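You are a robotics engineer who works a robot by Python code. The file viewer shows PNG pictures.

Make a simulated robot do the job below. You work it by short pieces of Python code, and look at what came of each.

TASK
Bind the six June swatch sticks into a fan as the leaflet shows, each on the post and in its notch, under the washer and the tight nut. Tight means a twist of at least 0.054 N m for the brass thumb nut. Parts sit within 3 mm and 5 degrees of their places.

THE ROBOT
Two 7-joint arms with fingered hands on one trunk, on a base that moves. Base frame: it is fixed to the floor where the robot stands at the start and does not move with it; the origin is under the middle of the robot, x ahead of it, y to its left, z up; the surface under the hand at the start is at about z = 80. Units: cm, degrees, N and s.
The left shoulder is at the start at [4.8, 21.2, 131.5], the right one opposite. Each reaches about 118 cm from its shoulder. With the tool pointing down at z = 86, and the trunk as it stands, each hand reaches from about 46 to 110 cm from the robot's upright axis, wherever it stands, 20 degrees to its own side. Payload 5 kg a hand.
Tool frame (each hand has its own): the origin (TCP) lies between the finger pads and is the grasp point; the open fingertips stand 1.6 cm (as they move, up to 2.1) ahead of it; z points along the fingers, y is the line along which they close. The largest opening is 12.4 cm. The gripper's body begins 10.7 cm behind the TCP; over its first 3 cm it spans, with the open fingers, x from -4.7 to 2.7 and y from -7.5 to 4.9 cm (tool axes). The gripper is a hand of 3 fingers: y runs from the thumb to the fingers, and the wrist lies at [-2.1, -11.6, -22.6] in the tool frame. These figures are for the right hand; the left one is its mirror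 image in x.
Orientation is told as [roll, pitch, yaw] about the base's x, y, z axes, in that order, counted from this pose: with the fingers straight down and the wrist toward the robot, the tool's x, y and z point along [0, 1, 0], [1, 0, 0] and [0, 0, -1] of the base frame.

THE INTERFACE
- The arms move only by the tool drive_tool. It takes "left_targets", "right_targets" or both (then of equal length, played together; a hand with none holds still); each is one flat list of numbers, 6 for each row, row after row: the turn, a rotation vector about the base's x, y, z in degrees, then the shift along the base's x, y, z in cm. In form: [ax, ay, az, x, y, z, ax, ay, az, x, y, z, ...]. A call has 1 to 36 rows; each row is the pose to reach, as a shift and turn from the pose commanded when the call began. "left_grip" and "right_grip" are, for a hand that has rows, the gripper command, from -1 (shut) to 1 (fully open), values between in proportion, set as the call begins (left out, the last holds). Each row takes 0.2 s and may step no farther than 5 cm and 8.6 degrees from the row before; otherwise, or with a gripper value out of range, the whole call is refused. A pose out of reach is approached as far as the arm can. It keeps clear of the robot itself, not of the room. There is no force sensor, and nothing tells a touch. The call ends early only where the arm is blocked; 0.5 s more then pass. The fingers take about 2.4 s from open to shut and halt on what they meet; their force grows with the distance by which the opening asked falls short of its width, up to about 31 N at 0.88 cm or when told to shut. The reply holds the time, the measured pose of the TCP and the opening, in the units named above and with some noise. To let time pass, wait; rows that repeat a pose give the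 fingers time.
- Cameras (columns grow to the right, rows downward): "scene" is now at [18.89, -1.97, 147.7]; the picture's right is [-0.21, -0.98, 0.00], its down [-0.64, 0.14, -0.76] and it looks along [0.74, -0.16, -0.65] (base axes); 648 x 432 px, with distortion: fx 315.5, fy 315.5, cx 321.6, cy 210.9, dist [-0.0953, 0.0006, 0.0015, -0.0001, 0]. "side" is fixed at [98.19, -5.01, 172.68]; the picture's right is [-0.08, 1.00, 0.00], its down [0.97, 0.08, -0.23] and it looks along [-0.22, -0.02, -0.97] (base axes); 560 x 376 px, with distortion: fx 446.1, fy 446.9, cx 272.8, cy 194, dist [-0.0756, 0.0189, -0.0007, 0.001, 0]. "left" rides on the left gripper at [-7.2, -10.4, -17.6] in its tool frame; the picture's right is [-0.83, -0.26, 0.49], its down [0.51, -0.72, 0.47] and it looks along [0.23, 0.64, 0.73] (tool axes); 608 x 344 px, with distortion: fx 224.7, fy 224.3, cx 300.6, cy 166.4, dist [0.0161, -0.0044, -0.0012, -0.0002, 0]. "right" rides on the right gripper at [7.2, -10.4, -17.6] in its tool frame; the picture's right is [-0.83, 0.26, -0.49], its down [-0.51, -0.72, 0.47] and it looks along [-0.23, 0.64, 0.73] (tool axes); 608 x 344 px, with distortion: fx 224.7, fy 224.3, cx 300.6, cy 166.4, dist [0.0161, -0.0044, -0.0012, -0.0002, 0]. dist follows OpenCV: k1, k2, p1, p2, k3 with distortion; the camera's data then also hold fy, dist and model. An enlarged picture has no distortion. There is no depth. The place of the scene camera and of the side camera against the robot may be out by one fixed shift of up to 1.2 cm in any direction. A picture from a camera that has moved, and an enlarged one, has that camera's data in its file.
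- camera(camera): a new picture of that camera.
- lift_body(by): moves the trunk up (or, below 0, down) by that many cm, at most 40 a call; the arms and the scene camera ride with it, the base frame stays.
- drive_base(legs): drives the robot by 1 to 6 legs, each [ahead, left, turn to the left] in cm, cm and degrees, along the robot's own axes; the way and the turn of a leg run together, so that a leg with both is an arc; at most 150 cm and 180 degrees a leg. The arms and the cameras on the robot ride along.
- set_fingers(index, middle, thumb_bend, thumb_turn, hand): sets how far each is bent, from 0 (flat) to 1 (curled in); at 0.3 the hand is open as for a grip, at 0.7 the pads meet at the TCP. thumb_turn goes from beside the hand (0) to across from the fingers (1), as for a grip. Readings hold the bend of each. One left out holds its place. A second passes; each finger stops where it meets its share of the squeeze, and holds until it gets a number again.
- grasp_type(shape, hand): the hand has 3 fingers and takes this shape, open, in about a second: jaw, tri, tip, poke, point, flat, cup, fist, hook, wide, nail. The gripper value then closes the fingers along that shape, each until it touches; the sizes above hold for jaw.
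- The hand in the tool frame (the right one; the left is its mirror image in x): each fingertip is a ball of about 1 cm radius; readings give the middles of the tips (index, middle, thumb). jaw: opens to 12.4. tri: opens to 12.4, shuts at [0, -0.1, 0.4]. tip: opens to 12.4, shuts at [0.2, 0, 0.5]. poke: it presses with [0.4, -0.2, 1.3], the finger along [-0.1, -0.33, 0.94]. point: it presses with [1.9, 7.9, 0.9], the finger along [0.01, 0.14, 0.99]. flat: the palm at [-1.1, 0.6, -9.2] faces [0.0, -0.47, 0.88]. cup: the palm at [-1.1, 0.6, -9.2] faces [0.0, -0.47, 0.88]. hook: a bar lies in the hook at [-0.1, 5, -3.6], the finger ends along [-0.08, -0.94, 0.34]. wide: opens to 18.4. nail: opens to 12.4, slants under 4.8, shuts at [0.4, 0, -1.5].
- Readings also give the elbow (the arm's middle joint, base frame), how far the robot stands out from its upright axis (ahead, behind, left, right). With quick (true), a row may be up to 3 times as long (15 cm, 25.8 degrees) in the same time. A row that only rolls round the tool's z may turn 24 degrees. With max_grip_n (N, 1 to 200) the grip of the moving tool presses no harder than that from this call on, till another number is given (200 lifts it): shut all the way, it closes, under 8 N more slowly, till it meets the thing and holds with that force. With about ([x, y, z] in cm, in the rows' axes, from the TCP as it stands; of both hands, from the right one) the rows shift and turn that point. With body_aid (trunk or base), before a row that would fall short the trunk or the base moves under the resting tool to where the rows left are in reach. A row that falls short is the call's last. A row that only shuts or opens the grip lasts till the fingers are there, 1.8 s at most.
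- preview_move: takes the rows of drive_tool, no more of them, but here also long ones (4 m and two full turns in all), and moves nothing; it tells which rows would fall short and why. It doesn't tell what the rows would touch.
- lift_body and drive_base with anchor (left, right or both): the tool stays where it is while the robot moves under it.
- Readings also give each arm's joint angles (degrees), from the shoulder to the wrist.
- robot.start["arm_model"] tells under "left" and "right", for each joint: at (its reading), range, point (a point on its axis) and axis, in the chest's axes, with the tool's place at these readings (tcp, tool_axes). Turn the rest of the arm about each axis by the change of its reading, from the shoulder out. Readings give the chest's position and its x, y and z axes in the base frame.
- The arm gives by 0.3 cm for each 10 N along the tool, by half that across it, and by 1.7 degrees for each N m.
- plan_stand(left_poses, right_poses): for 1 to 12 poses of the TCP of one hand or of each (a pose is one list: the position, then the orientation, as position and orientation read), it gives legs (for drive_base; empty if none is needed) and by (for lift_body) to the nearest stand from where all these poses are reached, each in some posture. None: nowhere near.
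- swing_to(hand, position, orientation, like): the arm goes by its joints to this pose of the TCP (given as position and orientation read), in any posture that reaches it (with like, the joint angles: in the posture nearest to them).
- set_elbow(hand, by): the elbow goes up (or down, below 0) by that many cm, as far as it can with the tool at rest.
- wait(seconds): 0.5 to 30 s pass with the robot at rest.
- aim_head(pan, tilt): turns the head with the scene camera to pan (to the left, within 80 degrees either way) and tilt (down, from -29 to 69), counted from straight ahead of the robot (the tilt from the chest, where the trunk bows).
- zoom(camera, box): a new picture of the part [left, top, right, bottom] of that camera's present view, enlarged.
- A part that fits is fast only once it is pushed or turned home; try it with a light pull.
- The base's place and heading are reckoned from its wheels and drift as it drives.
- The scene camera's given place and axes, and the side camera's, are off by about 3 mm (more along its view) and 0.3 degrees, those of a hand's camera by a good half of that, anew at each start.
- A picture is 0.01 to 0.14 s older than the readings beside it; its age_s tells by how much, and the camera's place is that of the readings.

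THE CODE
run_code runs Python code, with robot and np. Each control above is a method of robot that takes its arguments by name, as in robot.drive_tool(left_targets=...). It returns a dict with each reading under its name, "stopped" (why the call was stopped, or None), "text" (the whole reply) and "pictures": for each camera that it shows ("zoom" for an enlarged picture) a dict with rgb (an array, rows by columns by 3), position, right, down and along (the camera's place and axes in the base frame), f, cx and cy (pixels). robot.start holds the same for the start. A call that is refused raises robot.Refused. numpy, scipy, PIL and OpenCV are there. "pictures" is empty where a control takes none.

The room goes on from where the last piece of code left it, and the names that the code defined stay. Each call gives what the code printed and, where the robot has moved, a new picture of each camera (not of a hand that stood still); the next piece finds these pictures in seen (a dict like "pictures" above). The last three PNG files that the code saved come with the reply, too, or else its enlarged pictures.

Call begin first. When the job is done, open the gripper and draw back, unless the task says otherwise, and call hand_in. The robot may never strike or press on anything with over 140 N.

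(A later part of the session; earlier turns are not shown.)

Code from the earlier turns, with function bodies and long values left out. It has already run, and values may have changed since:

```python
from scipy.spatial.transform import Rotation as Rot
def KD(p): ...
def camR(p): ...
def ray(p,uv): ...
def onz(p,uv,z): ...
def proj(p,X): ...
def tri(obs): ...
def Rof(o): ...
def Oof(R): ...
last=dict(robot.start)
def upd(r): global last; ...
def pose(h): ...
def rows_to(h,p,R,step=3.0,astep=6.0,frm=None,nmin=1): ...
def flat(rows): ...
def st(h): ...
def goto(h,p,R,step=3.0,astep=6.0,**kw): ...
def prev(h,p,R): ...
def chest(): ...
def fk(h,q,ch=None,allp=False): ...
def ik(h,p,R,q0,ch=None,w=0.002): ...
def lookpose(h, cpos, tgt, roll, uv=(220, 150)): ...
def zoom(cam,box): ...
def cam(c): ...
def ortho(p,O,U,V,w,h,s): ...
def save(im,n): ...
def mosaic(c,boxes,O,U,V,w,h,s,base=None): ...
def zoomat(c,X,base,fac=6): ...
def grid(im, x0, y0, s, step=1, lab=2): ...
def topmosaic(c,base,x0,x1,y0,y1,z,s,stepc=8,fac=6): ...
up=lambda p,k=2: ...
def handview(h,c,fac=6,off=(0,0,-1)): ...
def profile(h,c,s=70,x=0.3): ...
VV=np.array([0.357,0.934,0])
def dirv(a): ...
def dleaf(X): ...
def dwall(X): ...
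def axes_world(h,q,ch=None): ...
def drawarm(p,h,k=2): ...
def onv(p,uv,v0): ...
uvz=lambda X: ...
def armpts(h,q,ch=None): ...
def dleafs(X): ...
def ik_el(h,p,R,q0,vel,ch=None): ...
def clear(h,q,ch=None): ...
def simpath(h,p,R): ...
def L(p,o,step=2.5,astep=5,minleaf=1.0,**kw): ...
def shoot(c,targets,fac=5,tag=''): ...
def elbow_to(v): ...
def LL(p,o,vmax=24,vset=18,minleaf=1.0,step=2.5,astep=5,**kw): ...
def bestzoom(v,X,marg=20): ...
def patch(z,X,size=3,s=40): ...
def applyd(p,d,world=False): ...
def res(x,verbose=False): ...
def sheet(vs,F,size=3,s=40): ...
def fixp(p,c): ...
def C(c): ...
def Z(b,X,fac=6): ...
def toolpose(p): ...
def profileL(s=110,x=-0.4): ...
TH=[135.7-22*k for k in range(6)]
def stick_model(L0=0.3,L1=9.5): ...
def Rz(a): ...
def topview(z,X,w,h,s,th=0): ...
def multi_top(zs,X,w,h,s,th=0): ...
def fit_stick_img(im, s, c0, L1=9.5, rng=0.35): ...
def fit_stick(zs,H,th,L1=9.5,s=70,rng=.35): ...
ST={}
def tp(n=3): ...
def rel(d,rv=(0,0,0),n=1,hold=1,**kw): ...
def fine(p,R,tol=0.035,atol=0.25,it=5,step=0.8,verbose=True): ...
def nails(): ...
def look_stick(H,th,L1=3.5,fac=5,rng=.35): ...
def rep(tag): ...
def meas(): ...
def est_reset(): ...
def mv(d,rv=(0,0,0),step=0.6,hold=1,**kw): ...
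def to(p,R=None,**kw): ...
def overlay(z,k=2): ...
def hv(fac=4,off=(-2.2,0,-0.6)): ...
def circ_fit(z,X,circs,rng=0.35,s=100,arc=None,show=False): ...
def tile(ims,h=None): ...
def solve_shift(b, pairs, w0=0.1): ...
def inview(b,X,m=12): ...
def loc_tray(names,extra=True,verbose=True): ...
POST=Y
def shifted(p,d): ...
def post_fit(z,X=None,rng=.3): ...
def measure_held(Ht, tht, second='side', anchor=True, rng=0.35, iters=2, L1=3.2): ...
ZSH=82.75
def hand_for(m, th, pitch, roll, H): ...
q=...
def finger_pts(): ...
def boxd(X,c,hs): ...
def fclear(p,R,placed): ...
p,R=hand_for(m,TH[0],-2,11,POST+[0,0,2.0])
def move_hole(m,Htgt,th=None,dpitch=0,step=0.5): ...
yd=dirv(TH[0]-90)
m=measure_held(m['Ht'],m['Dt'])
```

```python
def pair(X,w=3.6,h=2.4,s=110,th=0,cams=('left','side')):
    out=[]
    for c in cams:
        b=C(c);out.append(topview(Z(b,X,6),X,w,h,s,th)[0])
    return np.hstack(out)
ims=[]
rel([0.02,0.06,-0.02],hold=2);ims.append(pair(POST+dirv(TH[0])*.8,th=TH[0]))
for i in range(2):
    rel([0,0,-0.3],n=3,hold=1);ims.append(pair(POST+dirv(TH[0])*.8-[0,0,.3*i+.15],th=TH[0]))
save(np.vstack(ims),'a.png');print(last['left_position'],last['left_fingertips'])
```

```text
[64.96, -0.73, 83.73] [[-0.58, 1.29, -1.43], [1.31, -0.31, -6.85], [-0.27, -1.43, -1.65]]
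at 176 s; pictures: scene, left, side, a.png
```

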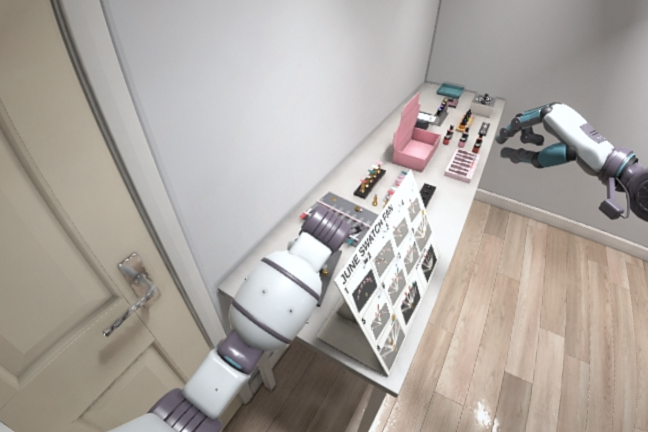

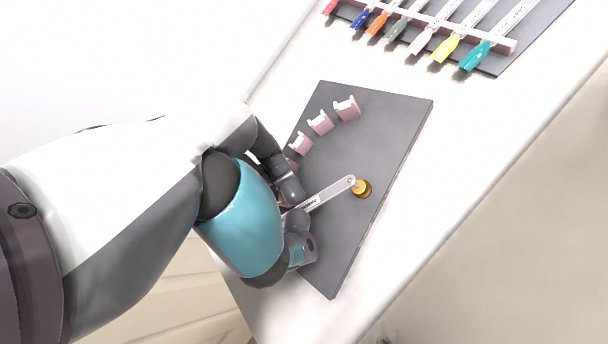

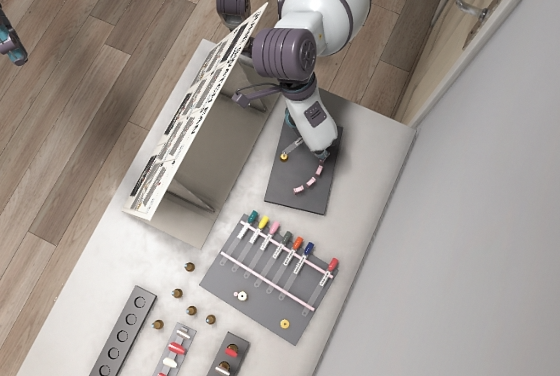

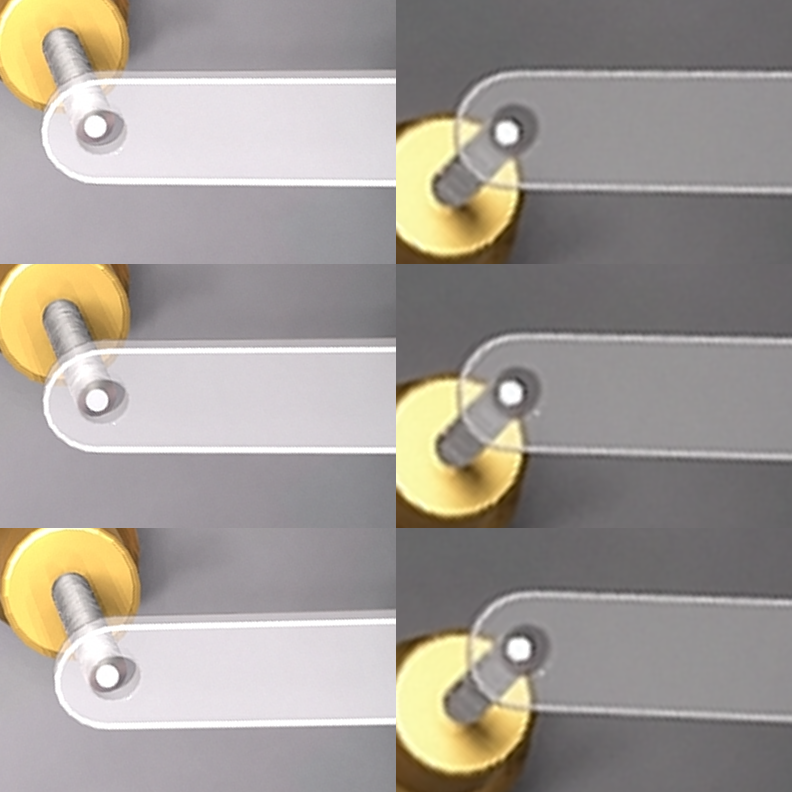

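```python
D0=dirv(TH[0]);ims=[]
for i in range(2):
    rel(-D0*0.06,hold=2);ims.append(pair(POST+D0*.8,th=TH[0]))
save(np.vstack(ims),'a.png');print(last['left_position'],last['left_fingertips'])
m2=measure_held(np.array([-5.6,-0.4,-1.7]),np.array([0.98,0.04,0.2]))
```

```text
[64.97, -0.73, 83.73] [[-0.58, 1.29, -1.43], [1.31, -0.31, -6.85], [-0.27, -1.43, -1.65]]
  hole-post [-0.05  0.05  0.  ] res [0. 0.] dir 135.0 pitch -8.0 shift [-0.07  0.05  0.01] tool [-5.57 -0.44 -1.64] [0.98 0.07 0.21]
at 177 s; pictures: scene, side, a.png, fit.png
```

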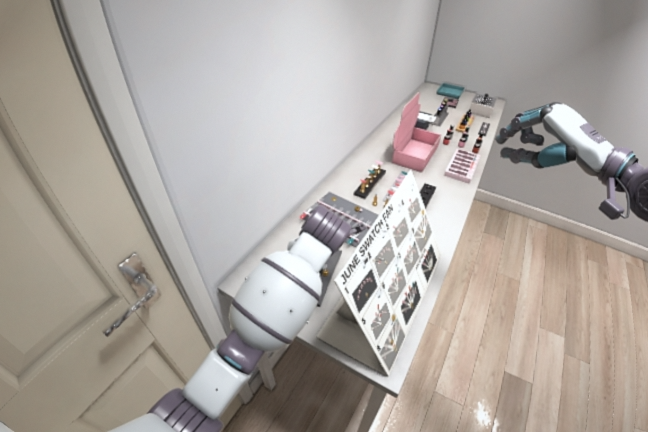

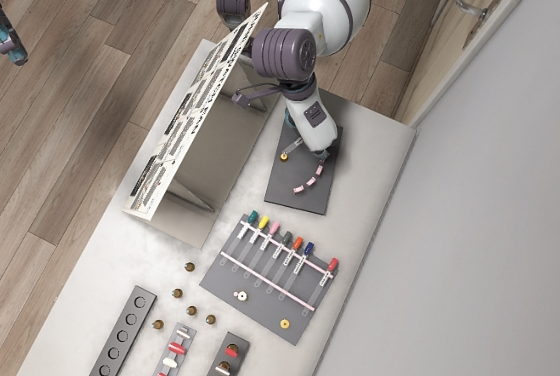

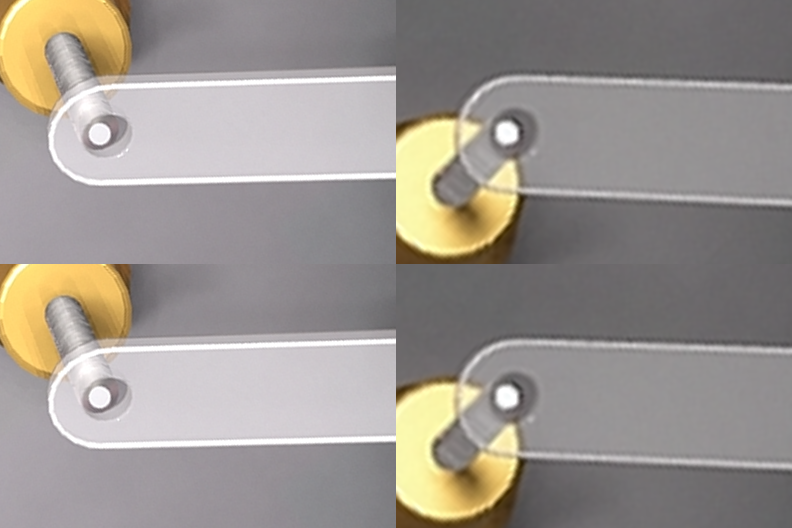

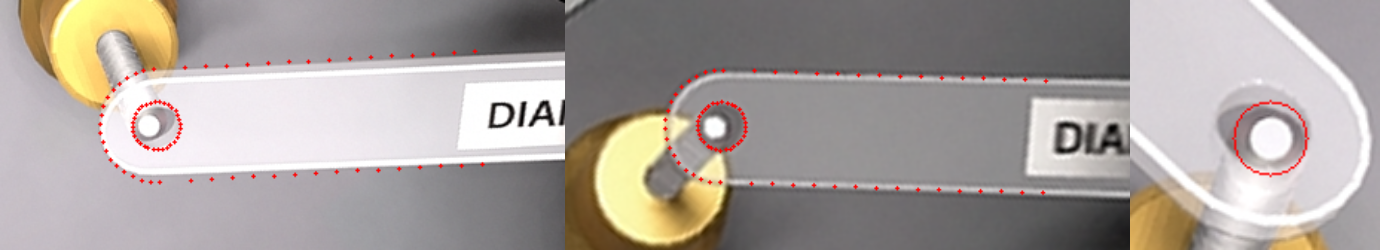

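```python
ims=[]
for i in range(3):
    rel(-D0*0.05,hold=2);m2=measure_held(m2['Ht'],m2['Dt'],rng=.2);ims.append(pair(POST+D0*.8,th=TH[0]))
    if (m2['H']-POST)@D0<0.035: break
save(np.vstack(ims),'a.png');print(last['left_position'],last['left_fingertips'])
```

```text
hole-post [-0.03 -0.01  0.06] res [0. 0.] dir 135.2 pitch -7.6 shift [-0.07  0.03  0.  ] tool [-5.57 -0.44 -1.68] [0.98 0.07 0.2 ]
[65.13, -0.83, 83.76] [[-0.58, 1.29, -1.43], [1.31, -0.31, -6.85], [-0.24, -1.42, -1.58]]
at 178 s; pictures: scene, side, fit.png, a.png
```

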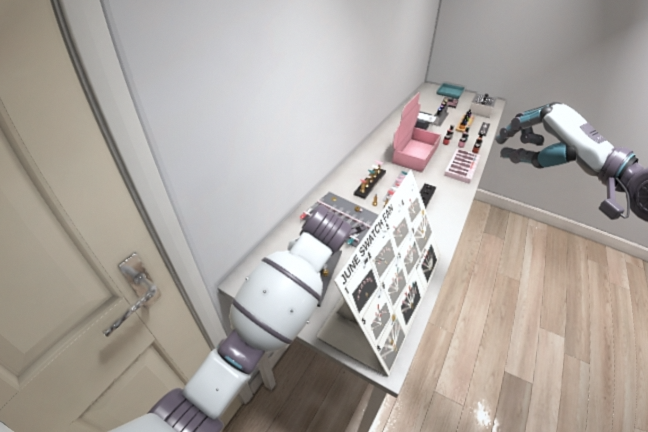

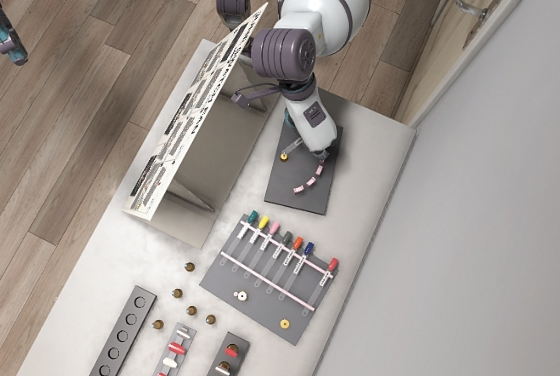

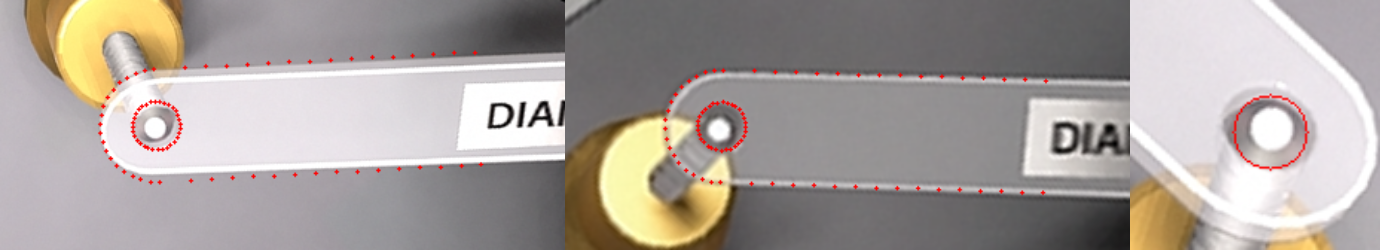

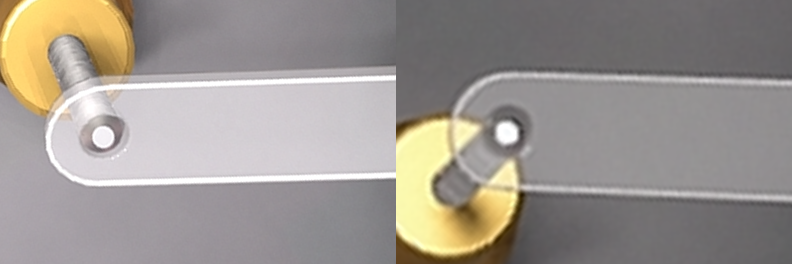

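```python
ims=[]
for i in range(2):
    rel([0,0,-0.2],n=2,hold=2);m3=measure_held(m2['Ht'],m2['Dt'],rng=.25);ims.append(pair(POST+D0*.8,th=TH[0]))
    if m3['Ht'][2]<m2['Ht'][2]-0.13: break
save(np.vstack(ims),'a.png');print(last['left_position'],last['left_fingertips'])
```

```text
hole-post [-0.01 -0.02  0.05] res [0.01 0.01] dir 135.4 pitch -9.6 shift [-0.06  0.03  0.  ] tool [-5.57 -0.44 -1.78] [0.97 0.07 0.24]
  hole-post [-0.03 -0.02 -0.03] res [0.01 0.01] dir 135.2 pitch -11.1 shift [-0.1   0.1   0.02] tool [-5.54 -0.47 -1.87] [0.96 0.08 0.26]
[65.19, -0.77, 83.36] [[-0.58, 1.29, -1.43], [1.31, -0.31, -6.85], [-0.32, -1.43, -1.6]]
at 180 s; pictures: scene, left, side, fit.png, a.png
```

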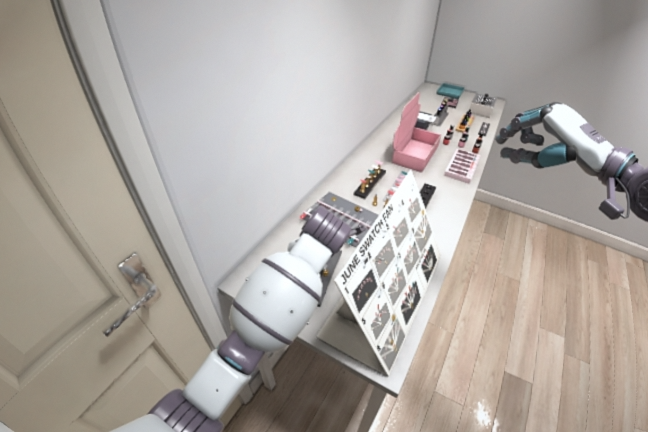

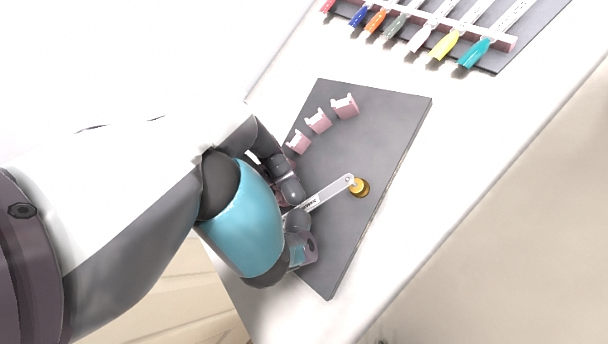

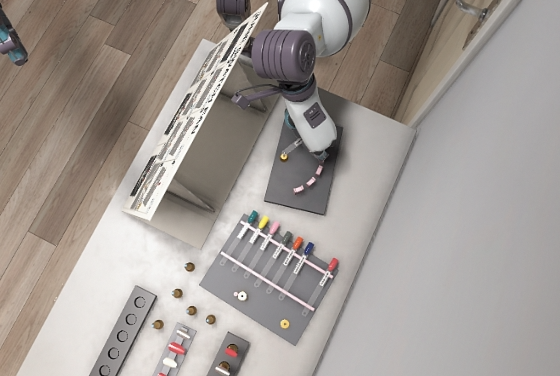

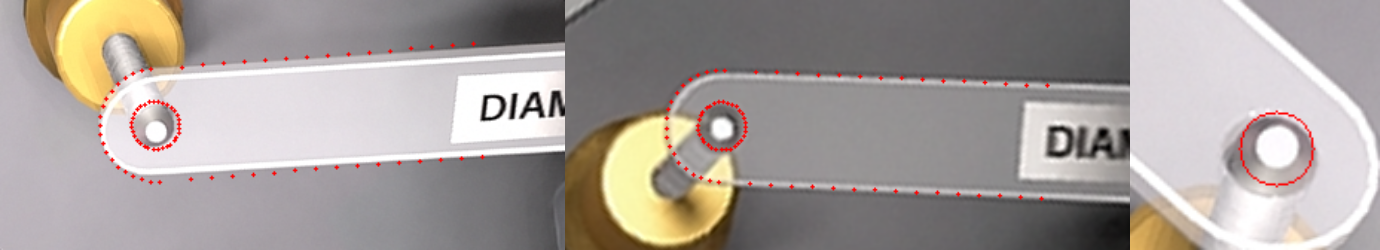

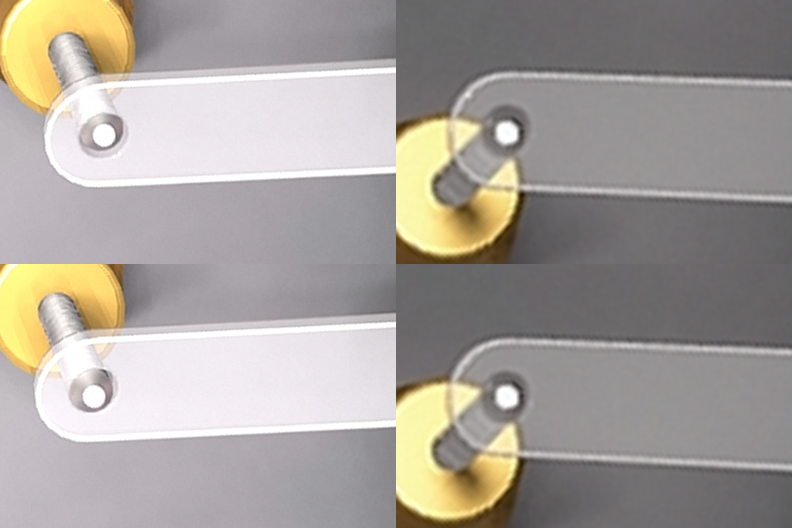

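```python
def strip(X,th,w=13,h=4,s=55,cams=('left','side')):
    out=[]
    for c in cams:
        b=C(c);out.append(multi_top([Z(b,X,6),Z(b,X,3)],X,w,h,s,th))
    return np.hstack(out)
ims=[]
for i in range(2):
    rel(np.array([0,0,-0.17])+D0*(0.0 if i==0 else 0.04),n=2,hold=2)
    ims.append(strip(np.r_[POST[:2],84]+D0*4.5,TH[0]))
    print(last['left_position'],last['left_fingertips'])
m3=measure_held(m3['Ht'],m3['Dt'],rng=.45)
save(np.vstack(ims),'a.png')
```

```text
[65.16, -0.78, 83.12] [[-0.58, 1.29, -1.43], [1.31, -0.31, -6.85], [-0.32, -1.43, -1.6]]
[65.22, -0.76, 82.96] [[-0.58, 1.29, -1.43], [1.31, -0.31, -6.85], [-0.32, -1.43, -1.6]]
  hole-post [-0.06  0.01 -0.47] res [0.02 0.02] dir 134.7 pitch -8.9 shift [0.05 0.06 0.03] tool [-5.53 -0.51 -1.8 ] [0.97 0.08 0.22]
at 181 s; pictures: scene, left, side, fit.png, a.png
```

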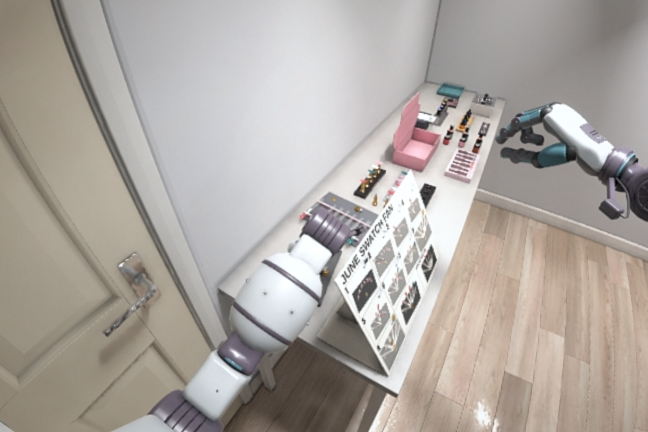

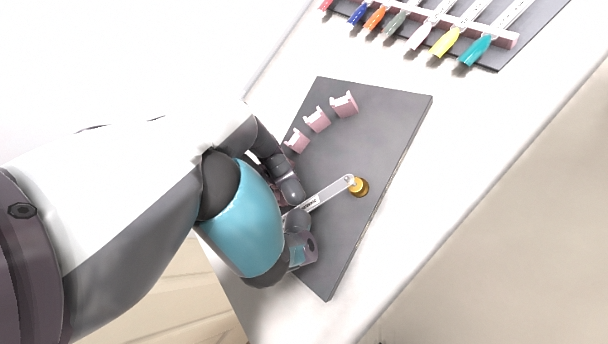

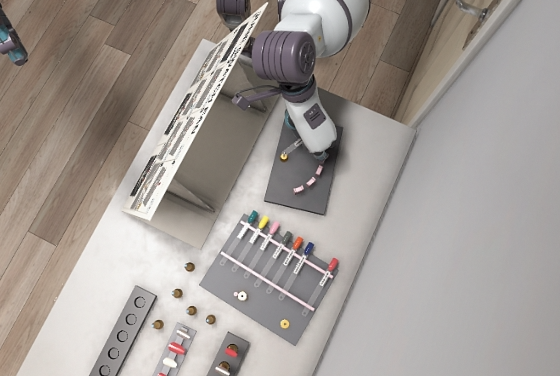

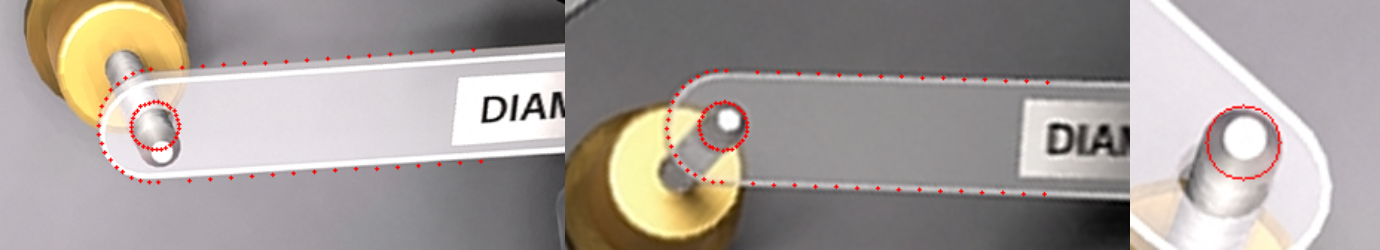

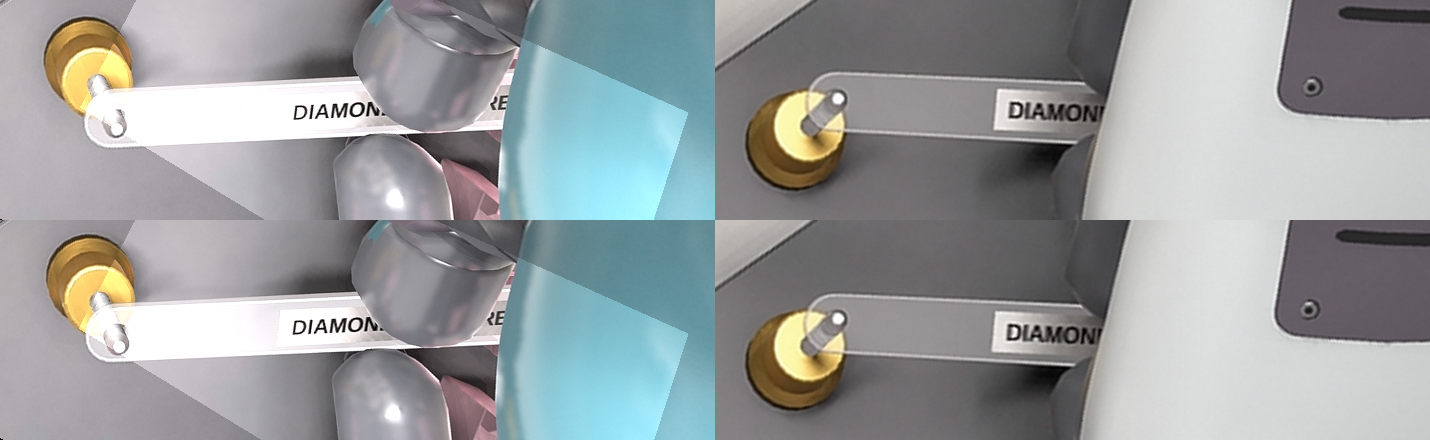

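```python
for i in range(3):
    rel(np.array([0,0,-0.15])+D0*0.025,n=2,hold=2)
    m3=measure_held(m3['Ht']+[0,0,0.15],m3['Dt'],rng=.4);print(last['left_position'],last['left_fingertips'],m3['H'][2]+8.4*m3['D'][2])
save(strip(np.r_[POST[:2],83.3]+D0*4.5,TH[0]),'a.png');print(clear('left',last['left_joint angles']),fclear(m3['P'],m3['R'],0))
```

```text
hole-post [-0.    0.01 -0.67] res [0.04 0.04] dir 136.0 pitch -8.7 shift [-0.1   0.11  0.03] tool [-5.57 -0.45 -1.73] [0.97 0.06 0.22]
[65.29, -0.68, 82.84] [[-0.58, 1.29, -1.43], [1.31, -0.31, -6.85], [-0.32, -1.43, -1.6]] 82.98659457756987
  hole-post [-0.06  0.02 -0.98] res [0.01 0.01] dir 136.0 pitch -7.7 shift [0.05 0.11 0.06] tool [-5.61 -0.42 -1.66] [0.98 0.05 0.21]
[64.98, -0.7, 82.66] [[-0.58, 1.29, -1.43], [1.31, -0.31, -6.85], [-0.32, -1.43, -1.6]] 82.82435717242576
  hole-post [-0.05  0.01 -1.64] res [0.01 0.01] dir 136.1 pitch -3.3 shift [ 0.05 -0.01  0.  ] tool [-5.65 -0.3  -1.15] [0.99 0.04 0.13]
[65.16, -0.74, 82.45] [[-0.58, 1.29, -1.43], [1.31, -0.31, -6.85], [-0.32, -1.43, -1.6]] 82.80121886890119
(1.7, 16.8, 12.5, array([16. , 19.3, 93.6])) (array([1.5 , 0.38, 0.2 , 1.46, 3.89, 6.35]), array([], dtype=float64))
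at 184 s; pictures: scene, left, side, fit.png, a.png
```

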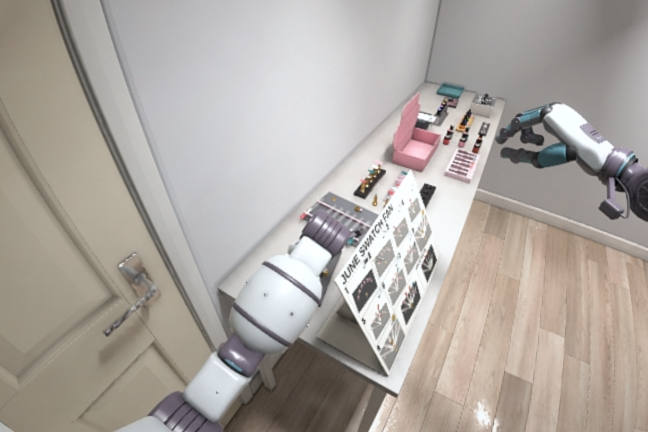

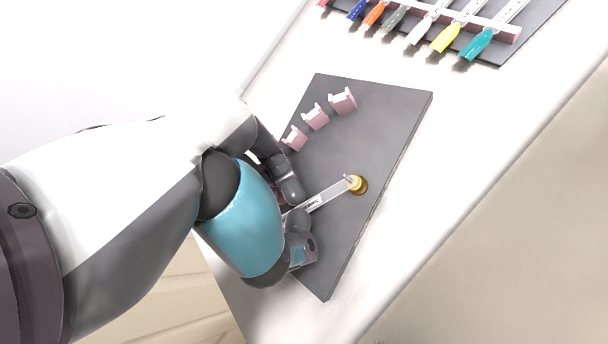

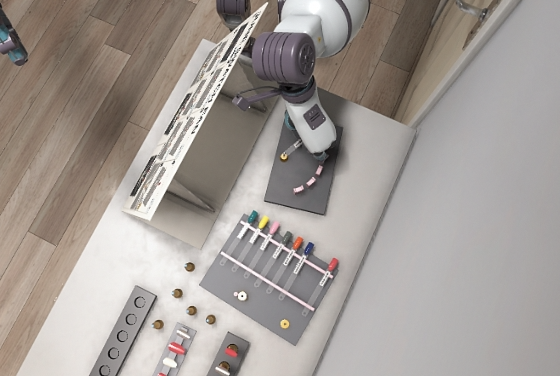

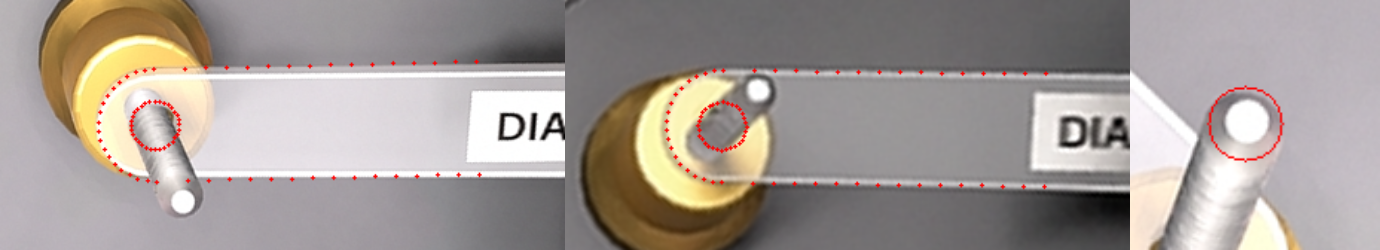

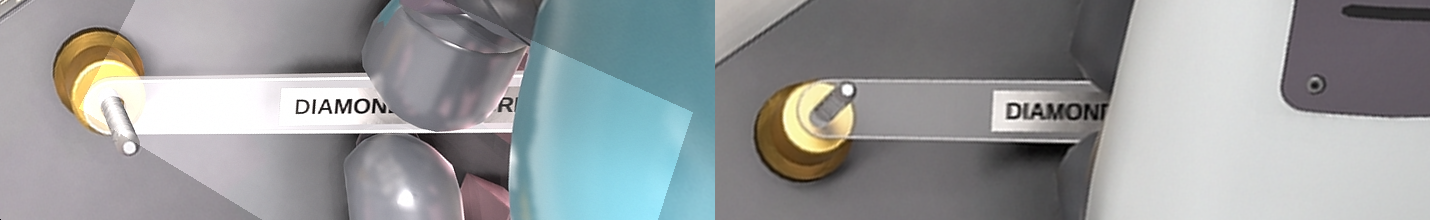

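```python
r=upd(robot.drive_tool(left_targets=[0]*6,left_grip=-0.85));upd(robot.wait(seconds=0.6));print(last['left_width'],last['left_fingertips'])
a=strip(np.r_[POST[:2],82.95]+D0*4.5,TH[0])
rel([0,0,1.2],n=4);rel(np.array([0,0,3])+VV*1.0,n=4)
b=strip(np.r_[POST[:2],82.95]+D0*4.5,TH[0])
LL([74,3,92],[0,0,25]);LL([84,0,92],[0,0,35])
save(np.vstack([a,b]),'a.png')
def board_top(z=83.2,s=50):
    b=C('side');X=np.r_[POST[:2],z]+dirv(80.7)*5
    return multi_top([Z(b,X+dirv(-9.3)*a+dirv(80.7)*c,6) for a,c in((0,0),(-6,0),(6,0),(0,5))]+[Z(b,X,3)],X,26,17,s,-9.3)
LL([92,0,92],[0,0,45])
save(board_top(),'b.png')
```

```text
0.94 [[-0.51, 1.5, -1.43], [1.29, -0.44, -5.68], [-0.24, -1.61, -1.56]]
left [73.78, 2.96, 91.93] [0.2, 0.2, 24.7] w 0.94 q [35.7, 16.9, -24.2, 100.6, -1.1, -93.1, 46.2] elb [26.13, 18.65, 97.18] stopped None t 190.1
   clear (6.5, 9.4, 4.1, array([17.8, 26.7, 97.3])) chest [0.54, -15.07, 137.49]
   elbow -2.8 [18.84 19.31 95.01]
   elbow -1.7 [23.68 20.84 97.68]
left [83.76, -0.14, 92.16] [0.3, 0.0, 34.8] w 0.94 q [47.7, 10.2, -28.0, 80.4, -5.9, -91.0, 55.5] elb [34.89, 13.07, 101.81] stopped None t 194.7
   clear (6.7, 11.7, 5.7, array([ 27.8,  24.4, 102.1])) chest [0.59, -15.11, 137.39]
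   elbow -2.1 [ 28.09  20.02 100.69]
left [91.99, -0.14, 91.97] [0.0, 0.1, 45.2] w 0.94 q [57.7, 2.7, -24.6, 58.3, -12.6, -86.1, 62.2] elb [40.56, 6.52, 108.05] stopped None t 197.5
   clear (6.8, 13.2, 12.9, array([ 35.5,  20.8, 108. ])) chest [0.54, -15.17, 137.45]
at 197 s; pictures: scene, left, side, a.png, b.png
```

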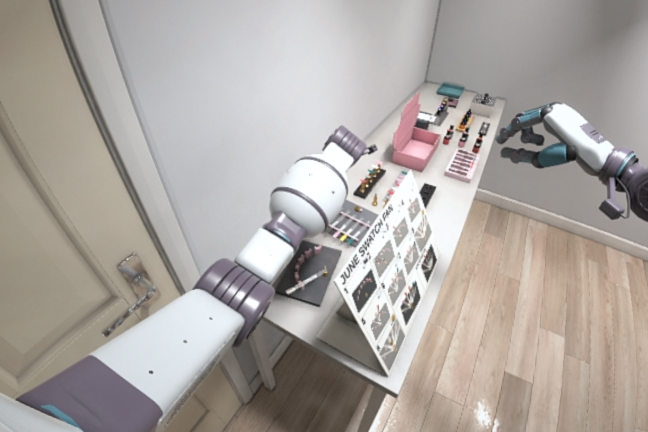

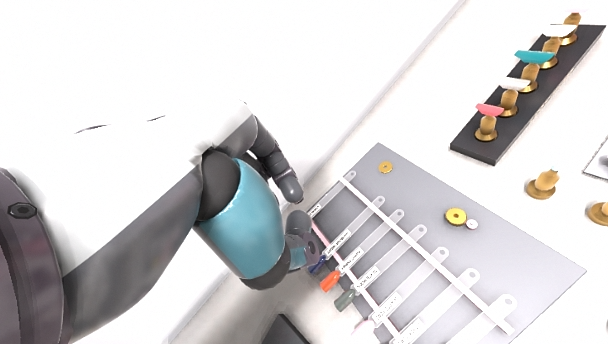

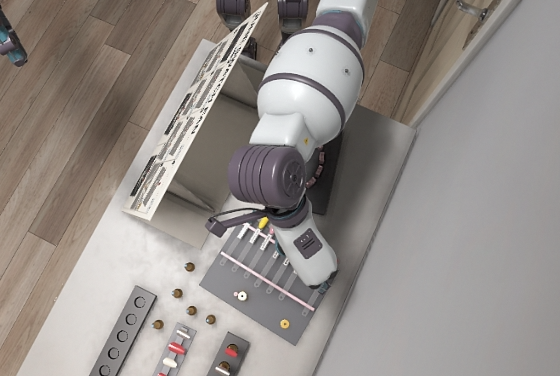

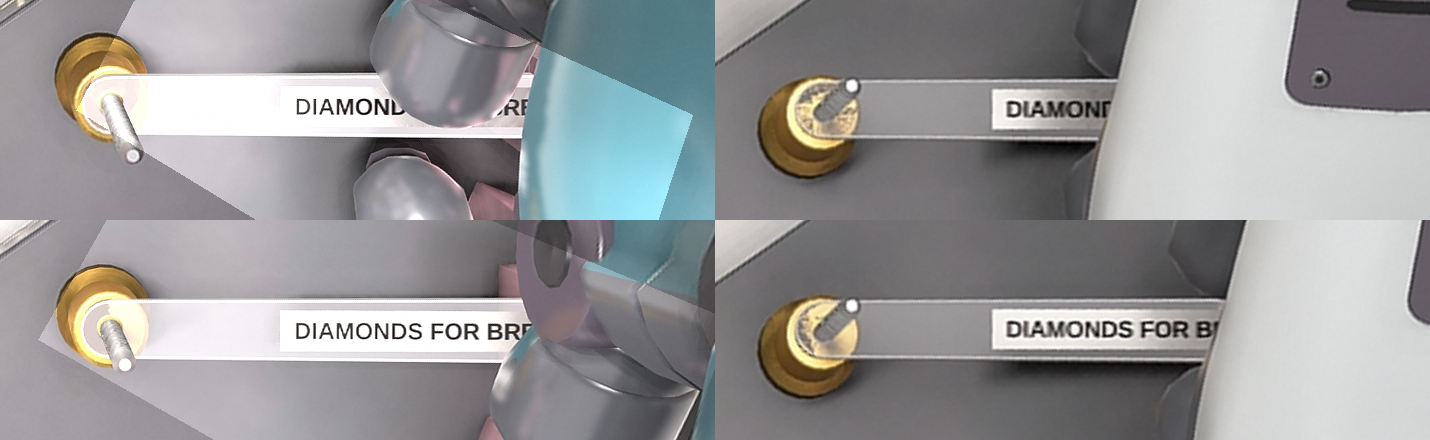

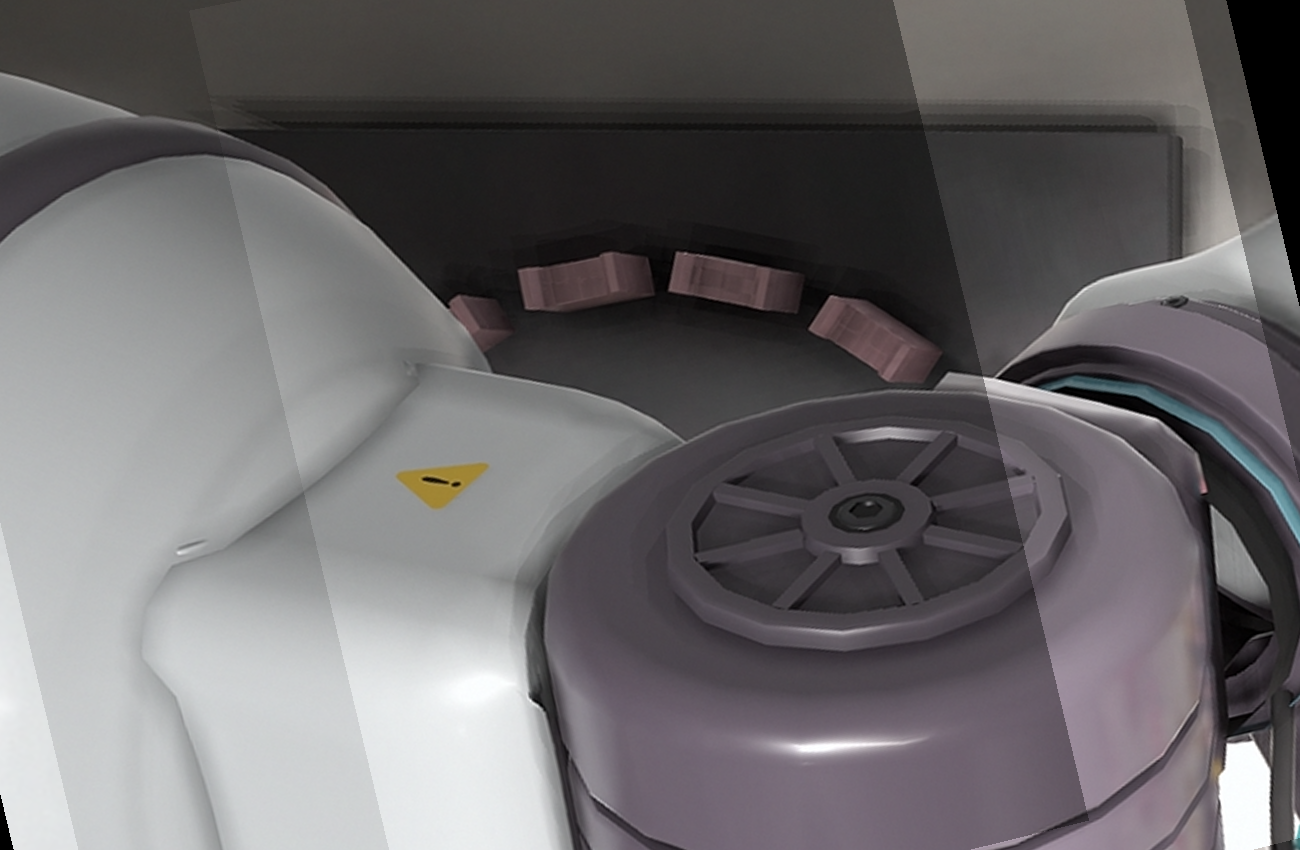

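```python
bc=C('scene');save(up(Z(bc,np.r_[POST[:2],83]+dirv(120)*4)),'a.png')
def Rpick(th,roll,pitch=0): return Rz(th)@Rot.from_euler('y',-pitch,degrees=True).as_matrix()@Rot.from_euler('x',roll,degrees=True).as_matrix()@np.diag([1.,-1,-1])
GT=np.array([-0.4,-0.11,-0.56])
H,th=ST['quartz'];G=H+dirv(th)*5.3+[0,0,-0.1];q=np.array(last['left_joint angles'])
print(Oof(Rpick(th,0)))
for roll in (0,3,5,7):
    Rg=Rpick(th-2,roll);o=[]
    for h in (0,2,5):
        q,e=ik_el('left',G-Rg@GT+[0,0,h],Rg,q,20);o.append(clear('left',q)[0])
    print(roll,Oof(Rg),q.round(),o)
```

```text
[ 0.    0.   63.76]
0 [ 0.    0.   61.76] [ 66.   2. -52.  45.   6. -91.  95.] [-0.1, -0.8, -0.0]
3 [-0.    3.   61.76] [ 66.   2. -49.  45.   6. -91.  93.] [0.5, 0.0, 1.1]
5 [ 0.    5.   61.76] [ 65.   2. -48.  45.   7. -91.  92.] [0.9, 0.7, 1.9]
7 [ 0.    7.   61.76] [ 65.   2. -46.  45.   7. -91.  90.] [1.7, 1.6, 2.5]
at 197 s; pictures: a.png
```

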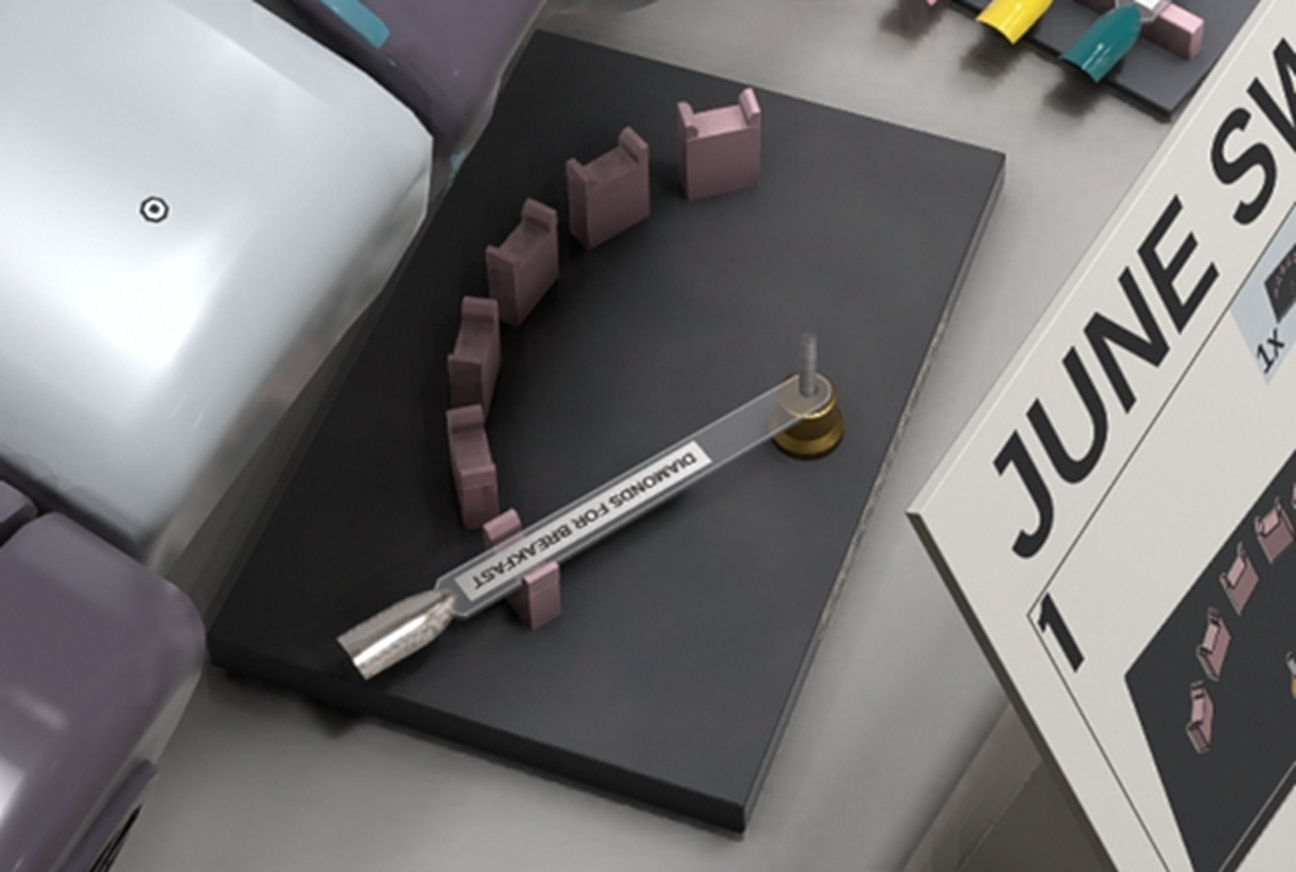

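```python
r=upd(robot.lift_body(by=-5,anchor='left'));st('left')
present=['coral','harb','ember','slate','quartz','lemon','teal']
def servo(Pg,Rg,names,tol=0.055,it=4,extra=True):
    for i in range(it+1):
        P,R=loc_tray(names,extra,verbose=False);d=Pg-P;rv=Rot.from_matrix(Rg@R.T).as_rotvec(degrees=True)
        print('  servo',d,rv)
        if np.abs(d).max()<tol or i==it: break
        rel(d*(1 if i==0 else 0.8),rv if (i==0 and np.abs(rv).max()>0.5) else (0,0,0),n=int(max(1,np.ceil(np.linalg.norm(d)/0.6))),hold=2)
    return P,R
def approach(n,roll=0,dyaw=2.5,r=5.3,refs=None,vmax=24):
    H,th=ST[n];G=H+dirv(th)*r+[0,0,-0.1];Rg=Rpick(th+dyaw,roll);Pg=G-Rg@GT
    refs=refs or [k for k in present if k!='coral']
    LL(Pg+[0,0,5]+VV*1.0*(H@VV<30),Rg,vmax=vmax);L(Pg+[0,0,1.6],Rg,step=1,minleaf=0.8)
    servo(Pg+[0,0,0.8],Rg,refs,tol=0.07)
    rel([0,0,-0.5],n=3,hold=1)
    P,R=loc_tray(refs,verbose=False);print('  mid',Pg-P);rel(Pg-P,n=2,hold=2)
    P,R=servo(Pg,Rg,refs,it=2);print('  G in tool',R.T@(G-P),last['left_width'],last['left_fingertips'],clear('left',last['left_joint angles']))
    save(overlay(hv()),'a.png');return Pg,Rg
print(last['left_width'],nails())
Pg,Rg=approach('slate',roll=1,dyaw=1.5)
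```

```text
left [92.14, 0.03, 92.4] [-0.2, -0.2, 45.0] w 0.94 q [65.1, 4.4, -23.9, 70.9, -12.5, -95.0, 59.5] elb [43.16, 8.2, 101.57] stopped None t 199.0
0.94 (array([-0.38, -0.15, -0.58]), np.float64(1.67))
left [91.52, -4.8, 86.03] [0.1, 1.3, 63.1] w 0.94 q [67.4, -1.9, -26.5, 57.4, -17.2, -98.4, 80.1] elb [44.01, 2.81, 102.66] stopped None t 200.2
   clear (1.7, 17.7, 15.2, array([ 40.2,  18.4, 102.6])) chest [4.29, -15.1, 132.45]
left [91.2, -5.65, 82.87] [0.1, 1.2, 63.0] w 0.94 q [67.1, -1.4, -30.0, 54.7, -14.7, -96.1, 83.6] elb [43.58, 3.06, 102.58] stopped None t 201.3
   clear (1.8, 17.5, 14.9, array([ 39.9,  18.6, 102.4])) chest [4.26, -15.08, 132.5]
  servo [ 0.06 -0.04 -0.84] [ 0.13 -0.19 -0.02]
  servo [ 0.09  0.05 -0.03] [ 0.08 -0.26 -0.13]
  servo [0.07 0.06 0.04] [ 0.17 -0.27  0.  ]
  mid [ 0.03 -0.02 -0.23]
  servo [ 0.05 -0.01 -0.11] [-0.01 -0.   -0.14]
  servo [-0.02 -0.03 -0.08] [-0.12  0.14 -0.18]
  servo [-0.02  0.04 -0.14] [-0.07  0.14 -0.17]
  G in tool [-0.37 -0.08 -0.42] 0.9 [[-0.46, 1.53, -1.38], [1.29, -0.44, -5.68], [-0.24, -1.61, -1.56]] (1.8, 17.9, 15.2, array([ 39.8,  18.2, 102.3]))
at 206 s; pictures: scene, right, left, side, a.png
```

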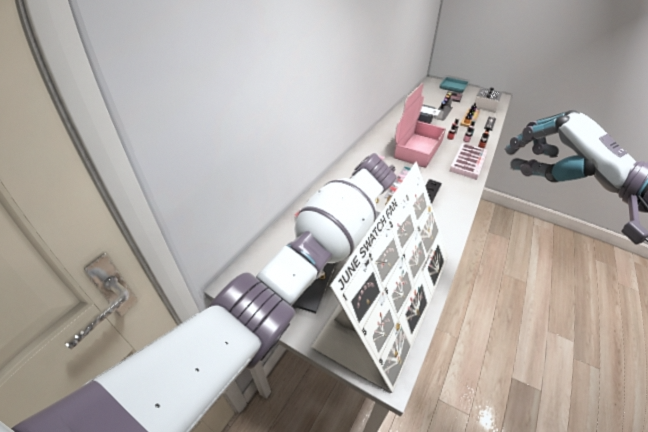

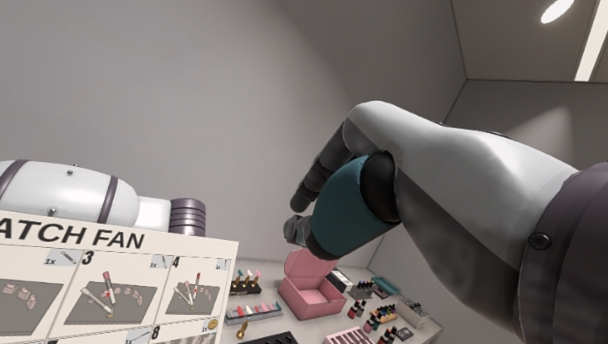

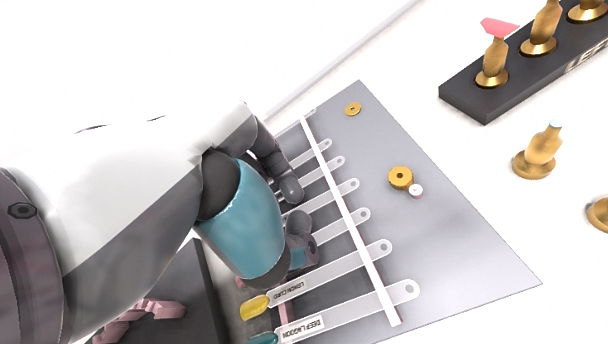

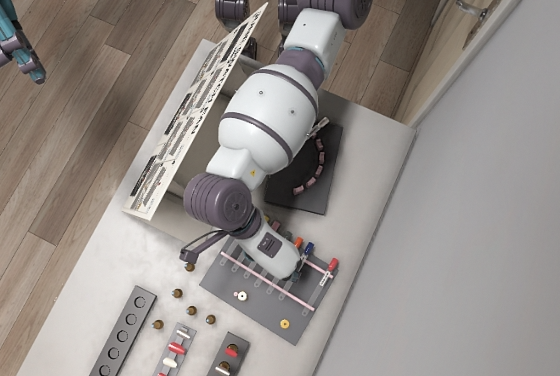

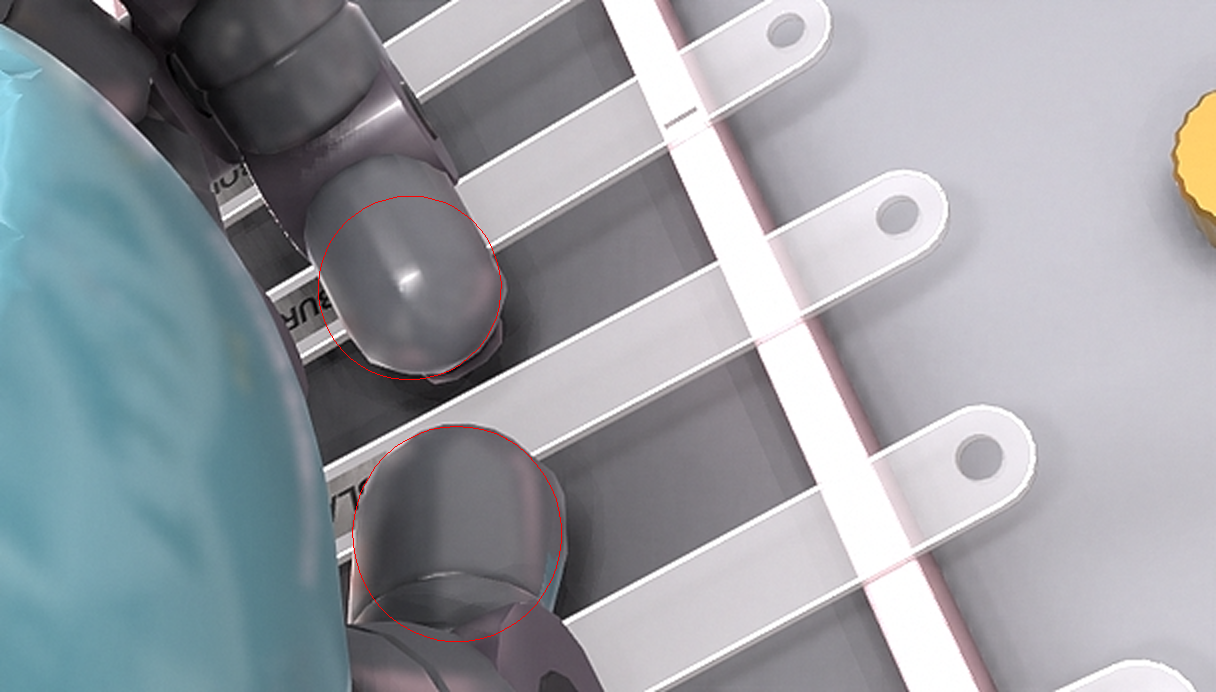

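```python
rel([0,0,0.16],hold=2);refs=['harb','quartz','lemon','teal','slate']
P,R=loc_tray(refs);G=ST['slate'][0]+dirv(ST['slate'][1])*5.3+[0,0,-.1];print(R.T@(G-P),last['left_fingertips'])
def close_lift(f=6,drift=0.0):
    r=upd(robot.drive_tool(left_targets=[0]*6,left_grip=-1,max_grip_n=f));upd(robot.wait(seconds=1.0));print(last['left_width'],last['left_fingertips'])
    a=overlay(hv())
    rel([0,0,0.8],n=3);rel(np.array([0,0,1.0])+VV*drift,n=2);print(last['left_width'],last['left_fingertips'])
    save(np.vstack([a,overlay(hv())]),'a.png')
close_lift(6,0.5)
```

```text
shift [-0.11  0.06  0.05] [0.015, 0.009, 0.008, 0.009, 0.012, 0.023, 0.02] [0.01 0.01 0.02]
[-0.34 -0.16 -0.39] [[-0.46, 1.53, -1.38], [1.29, -0.44, -5.68], [-0.24, -1.61, -1.56]]
0.47 [[-0.57, 1.21, -1.4], [1.27, -0.31, -6.9], [-0.25, -1.43, -1.58]]
0.44 [[-0.57, 1.21, -1.4], [1.27, -0.31, -6.9], [-0.25, -1.43, -1.58]]
at 211 s; pictures: scene, left, side, loc.png, a.png
```

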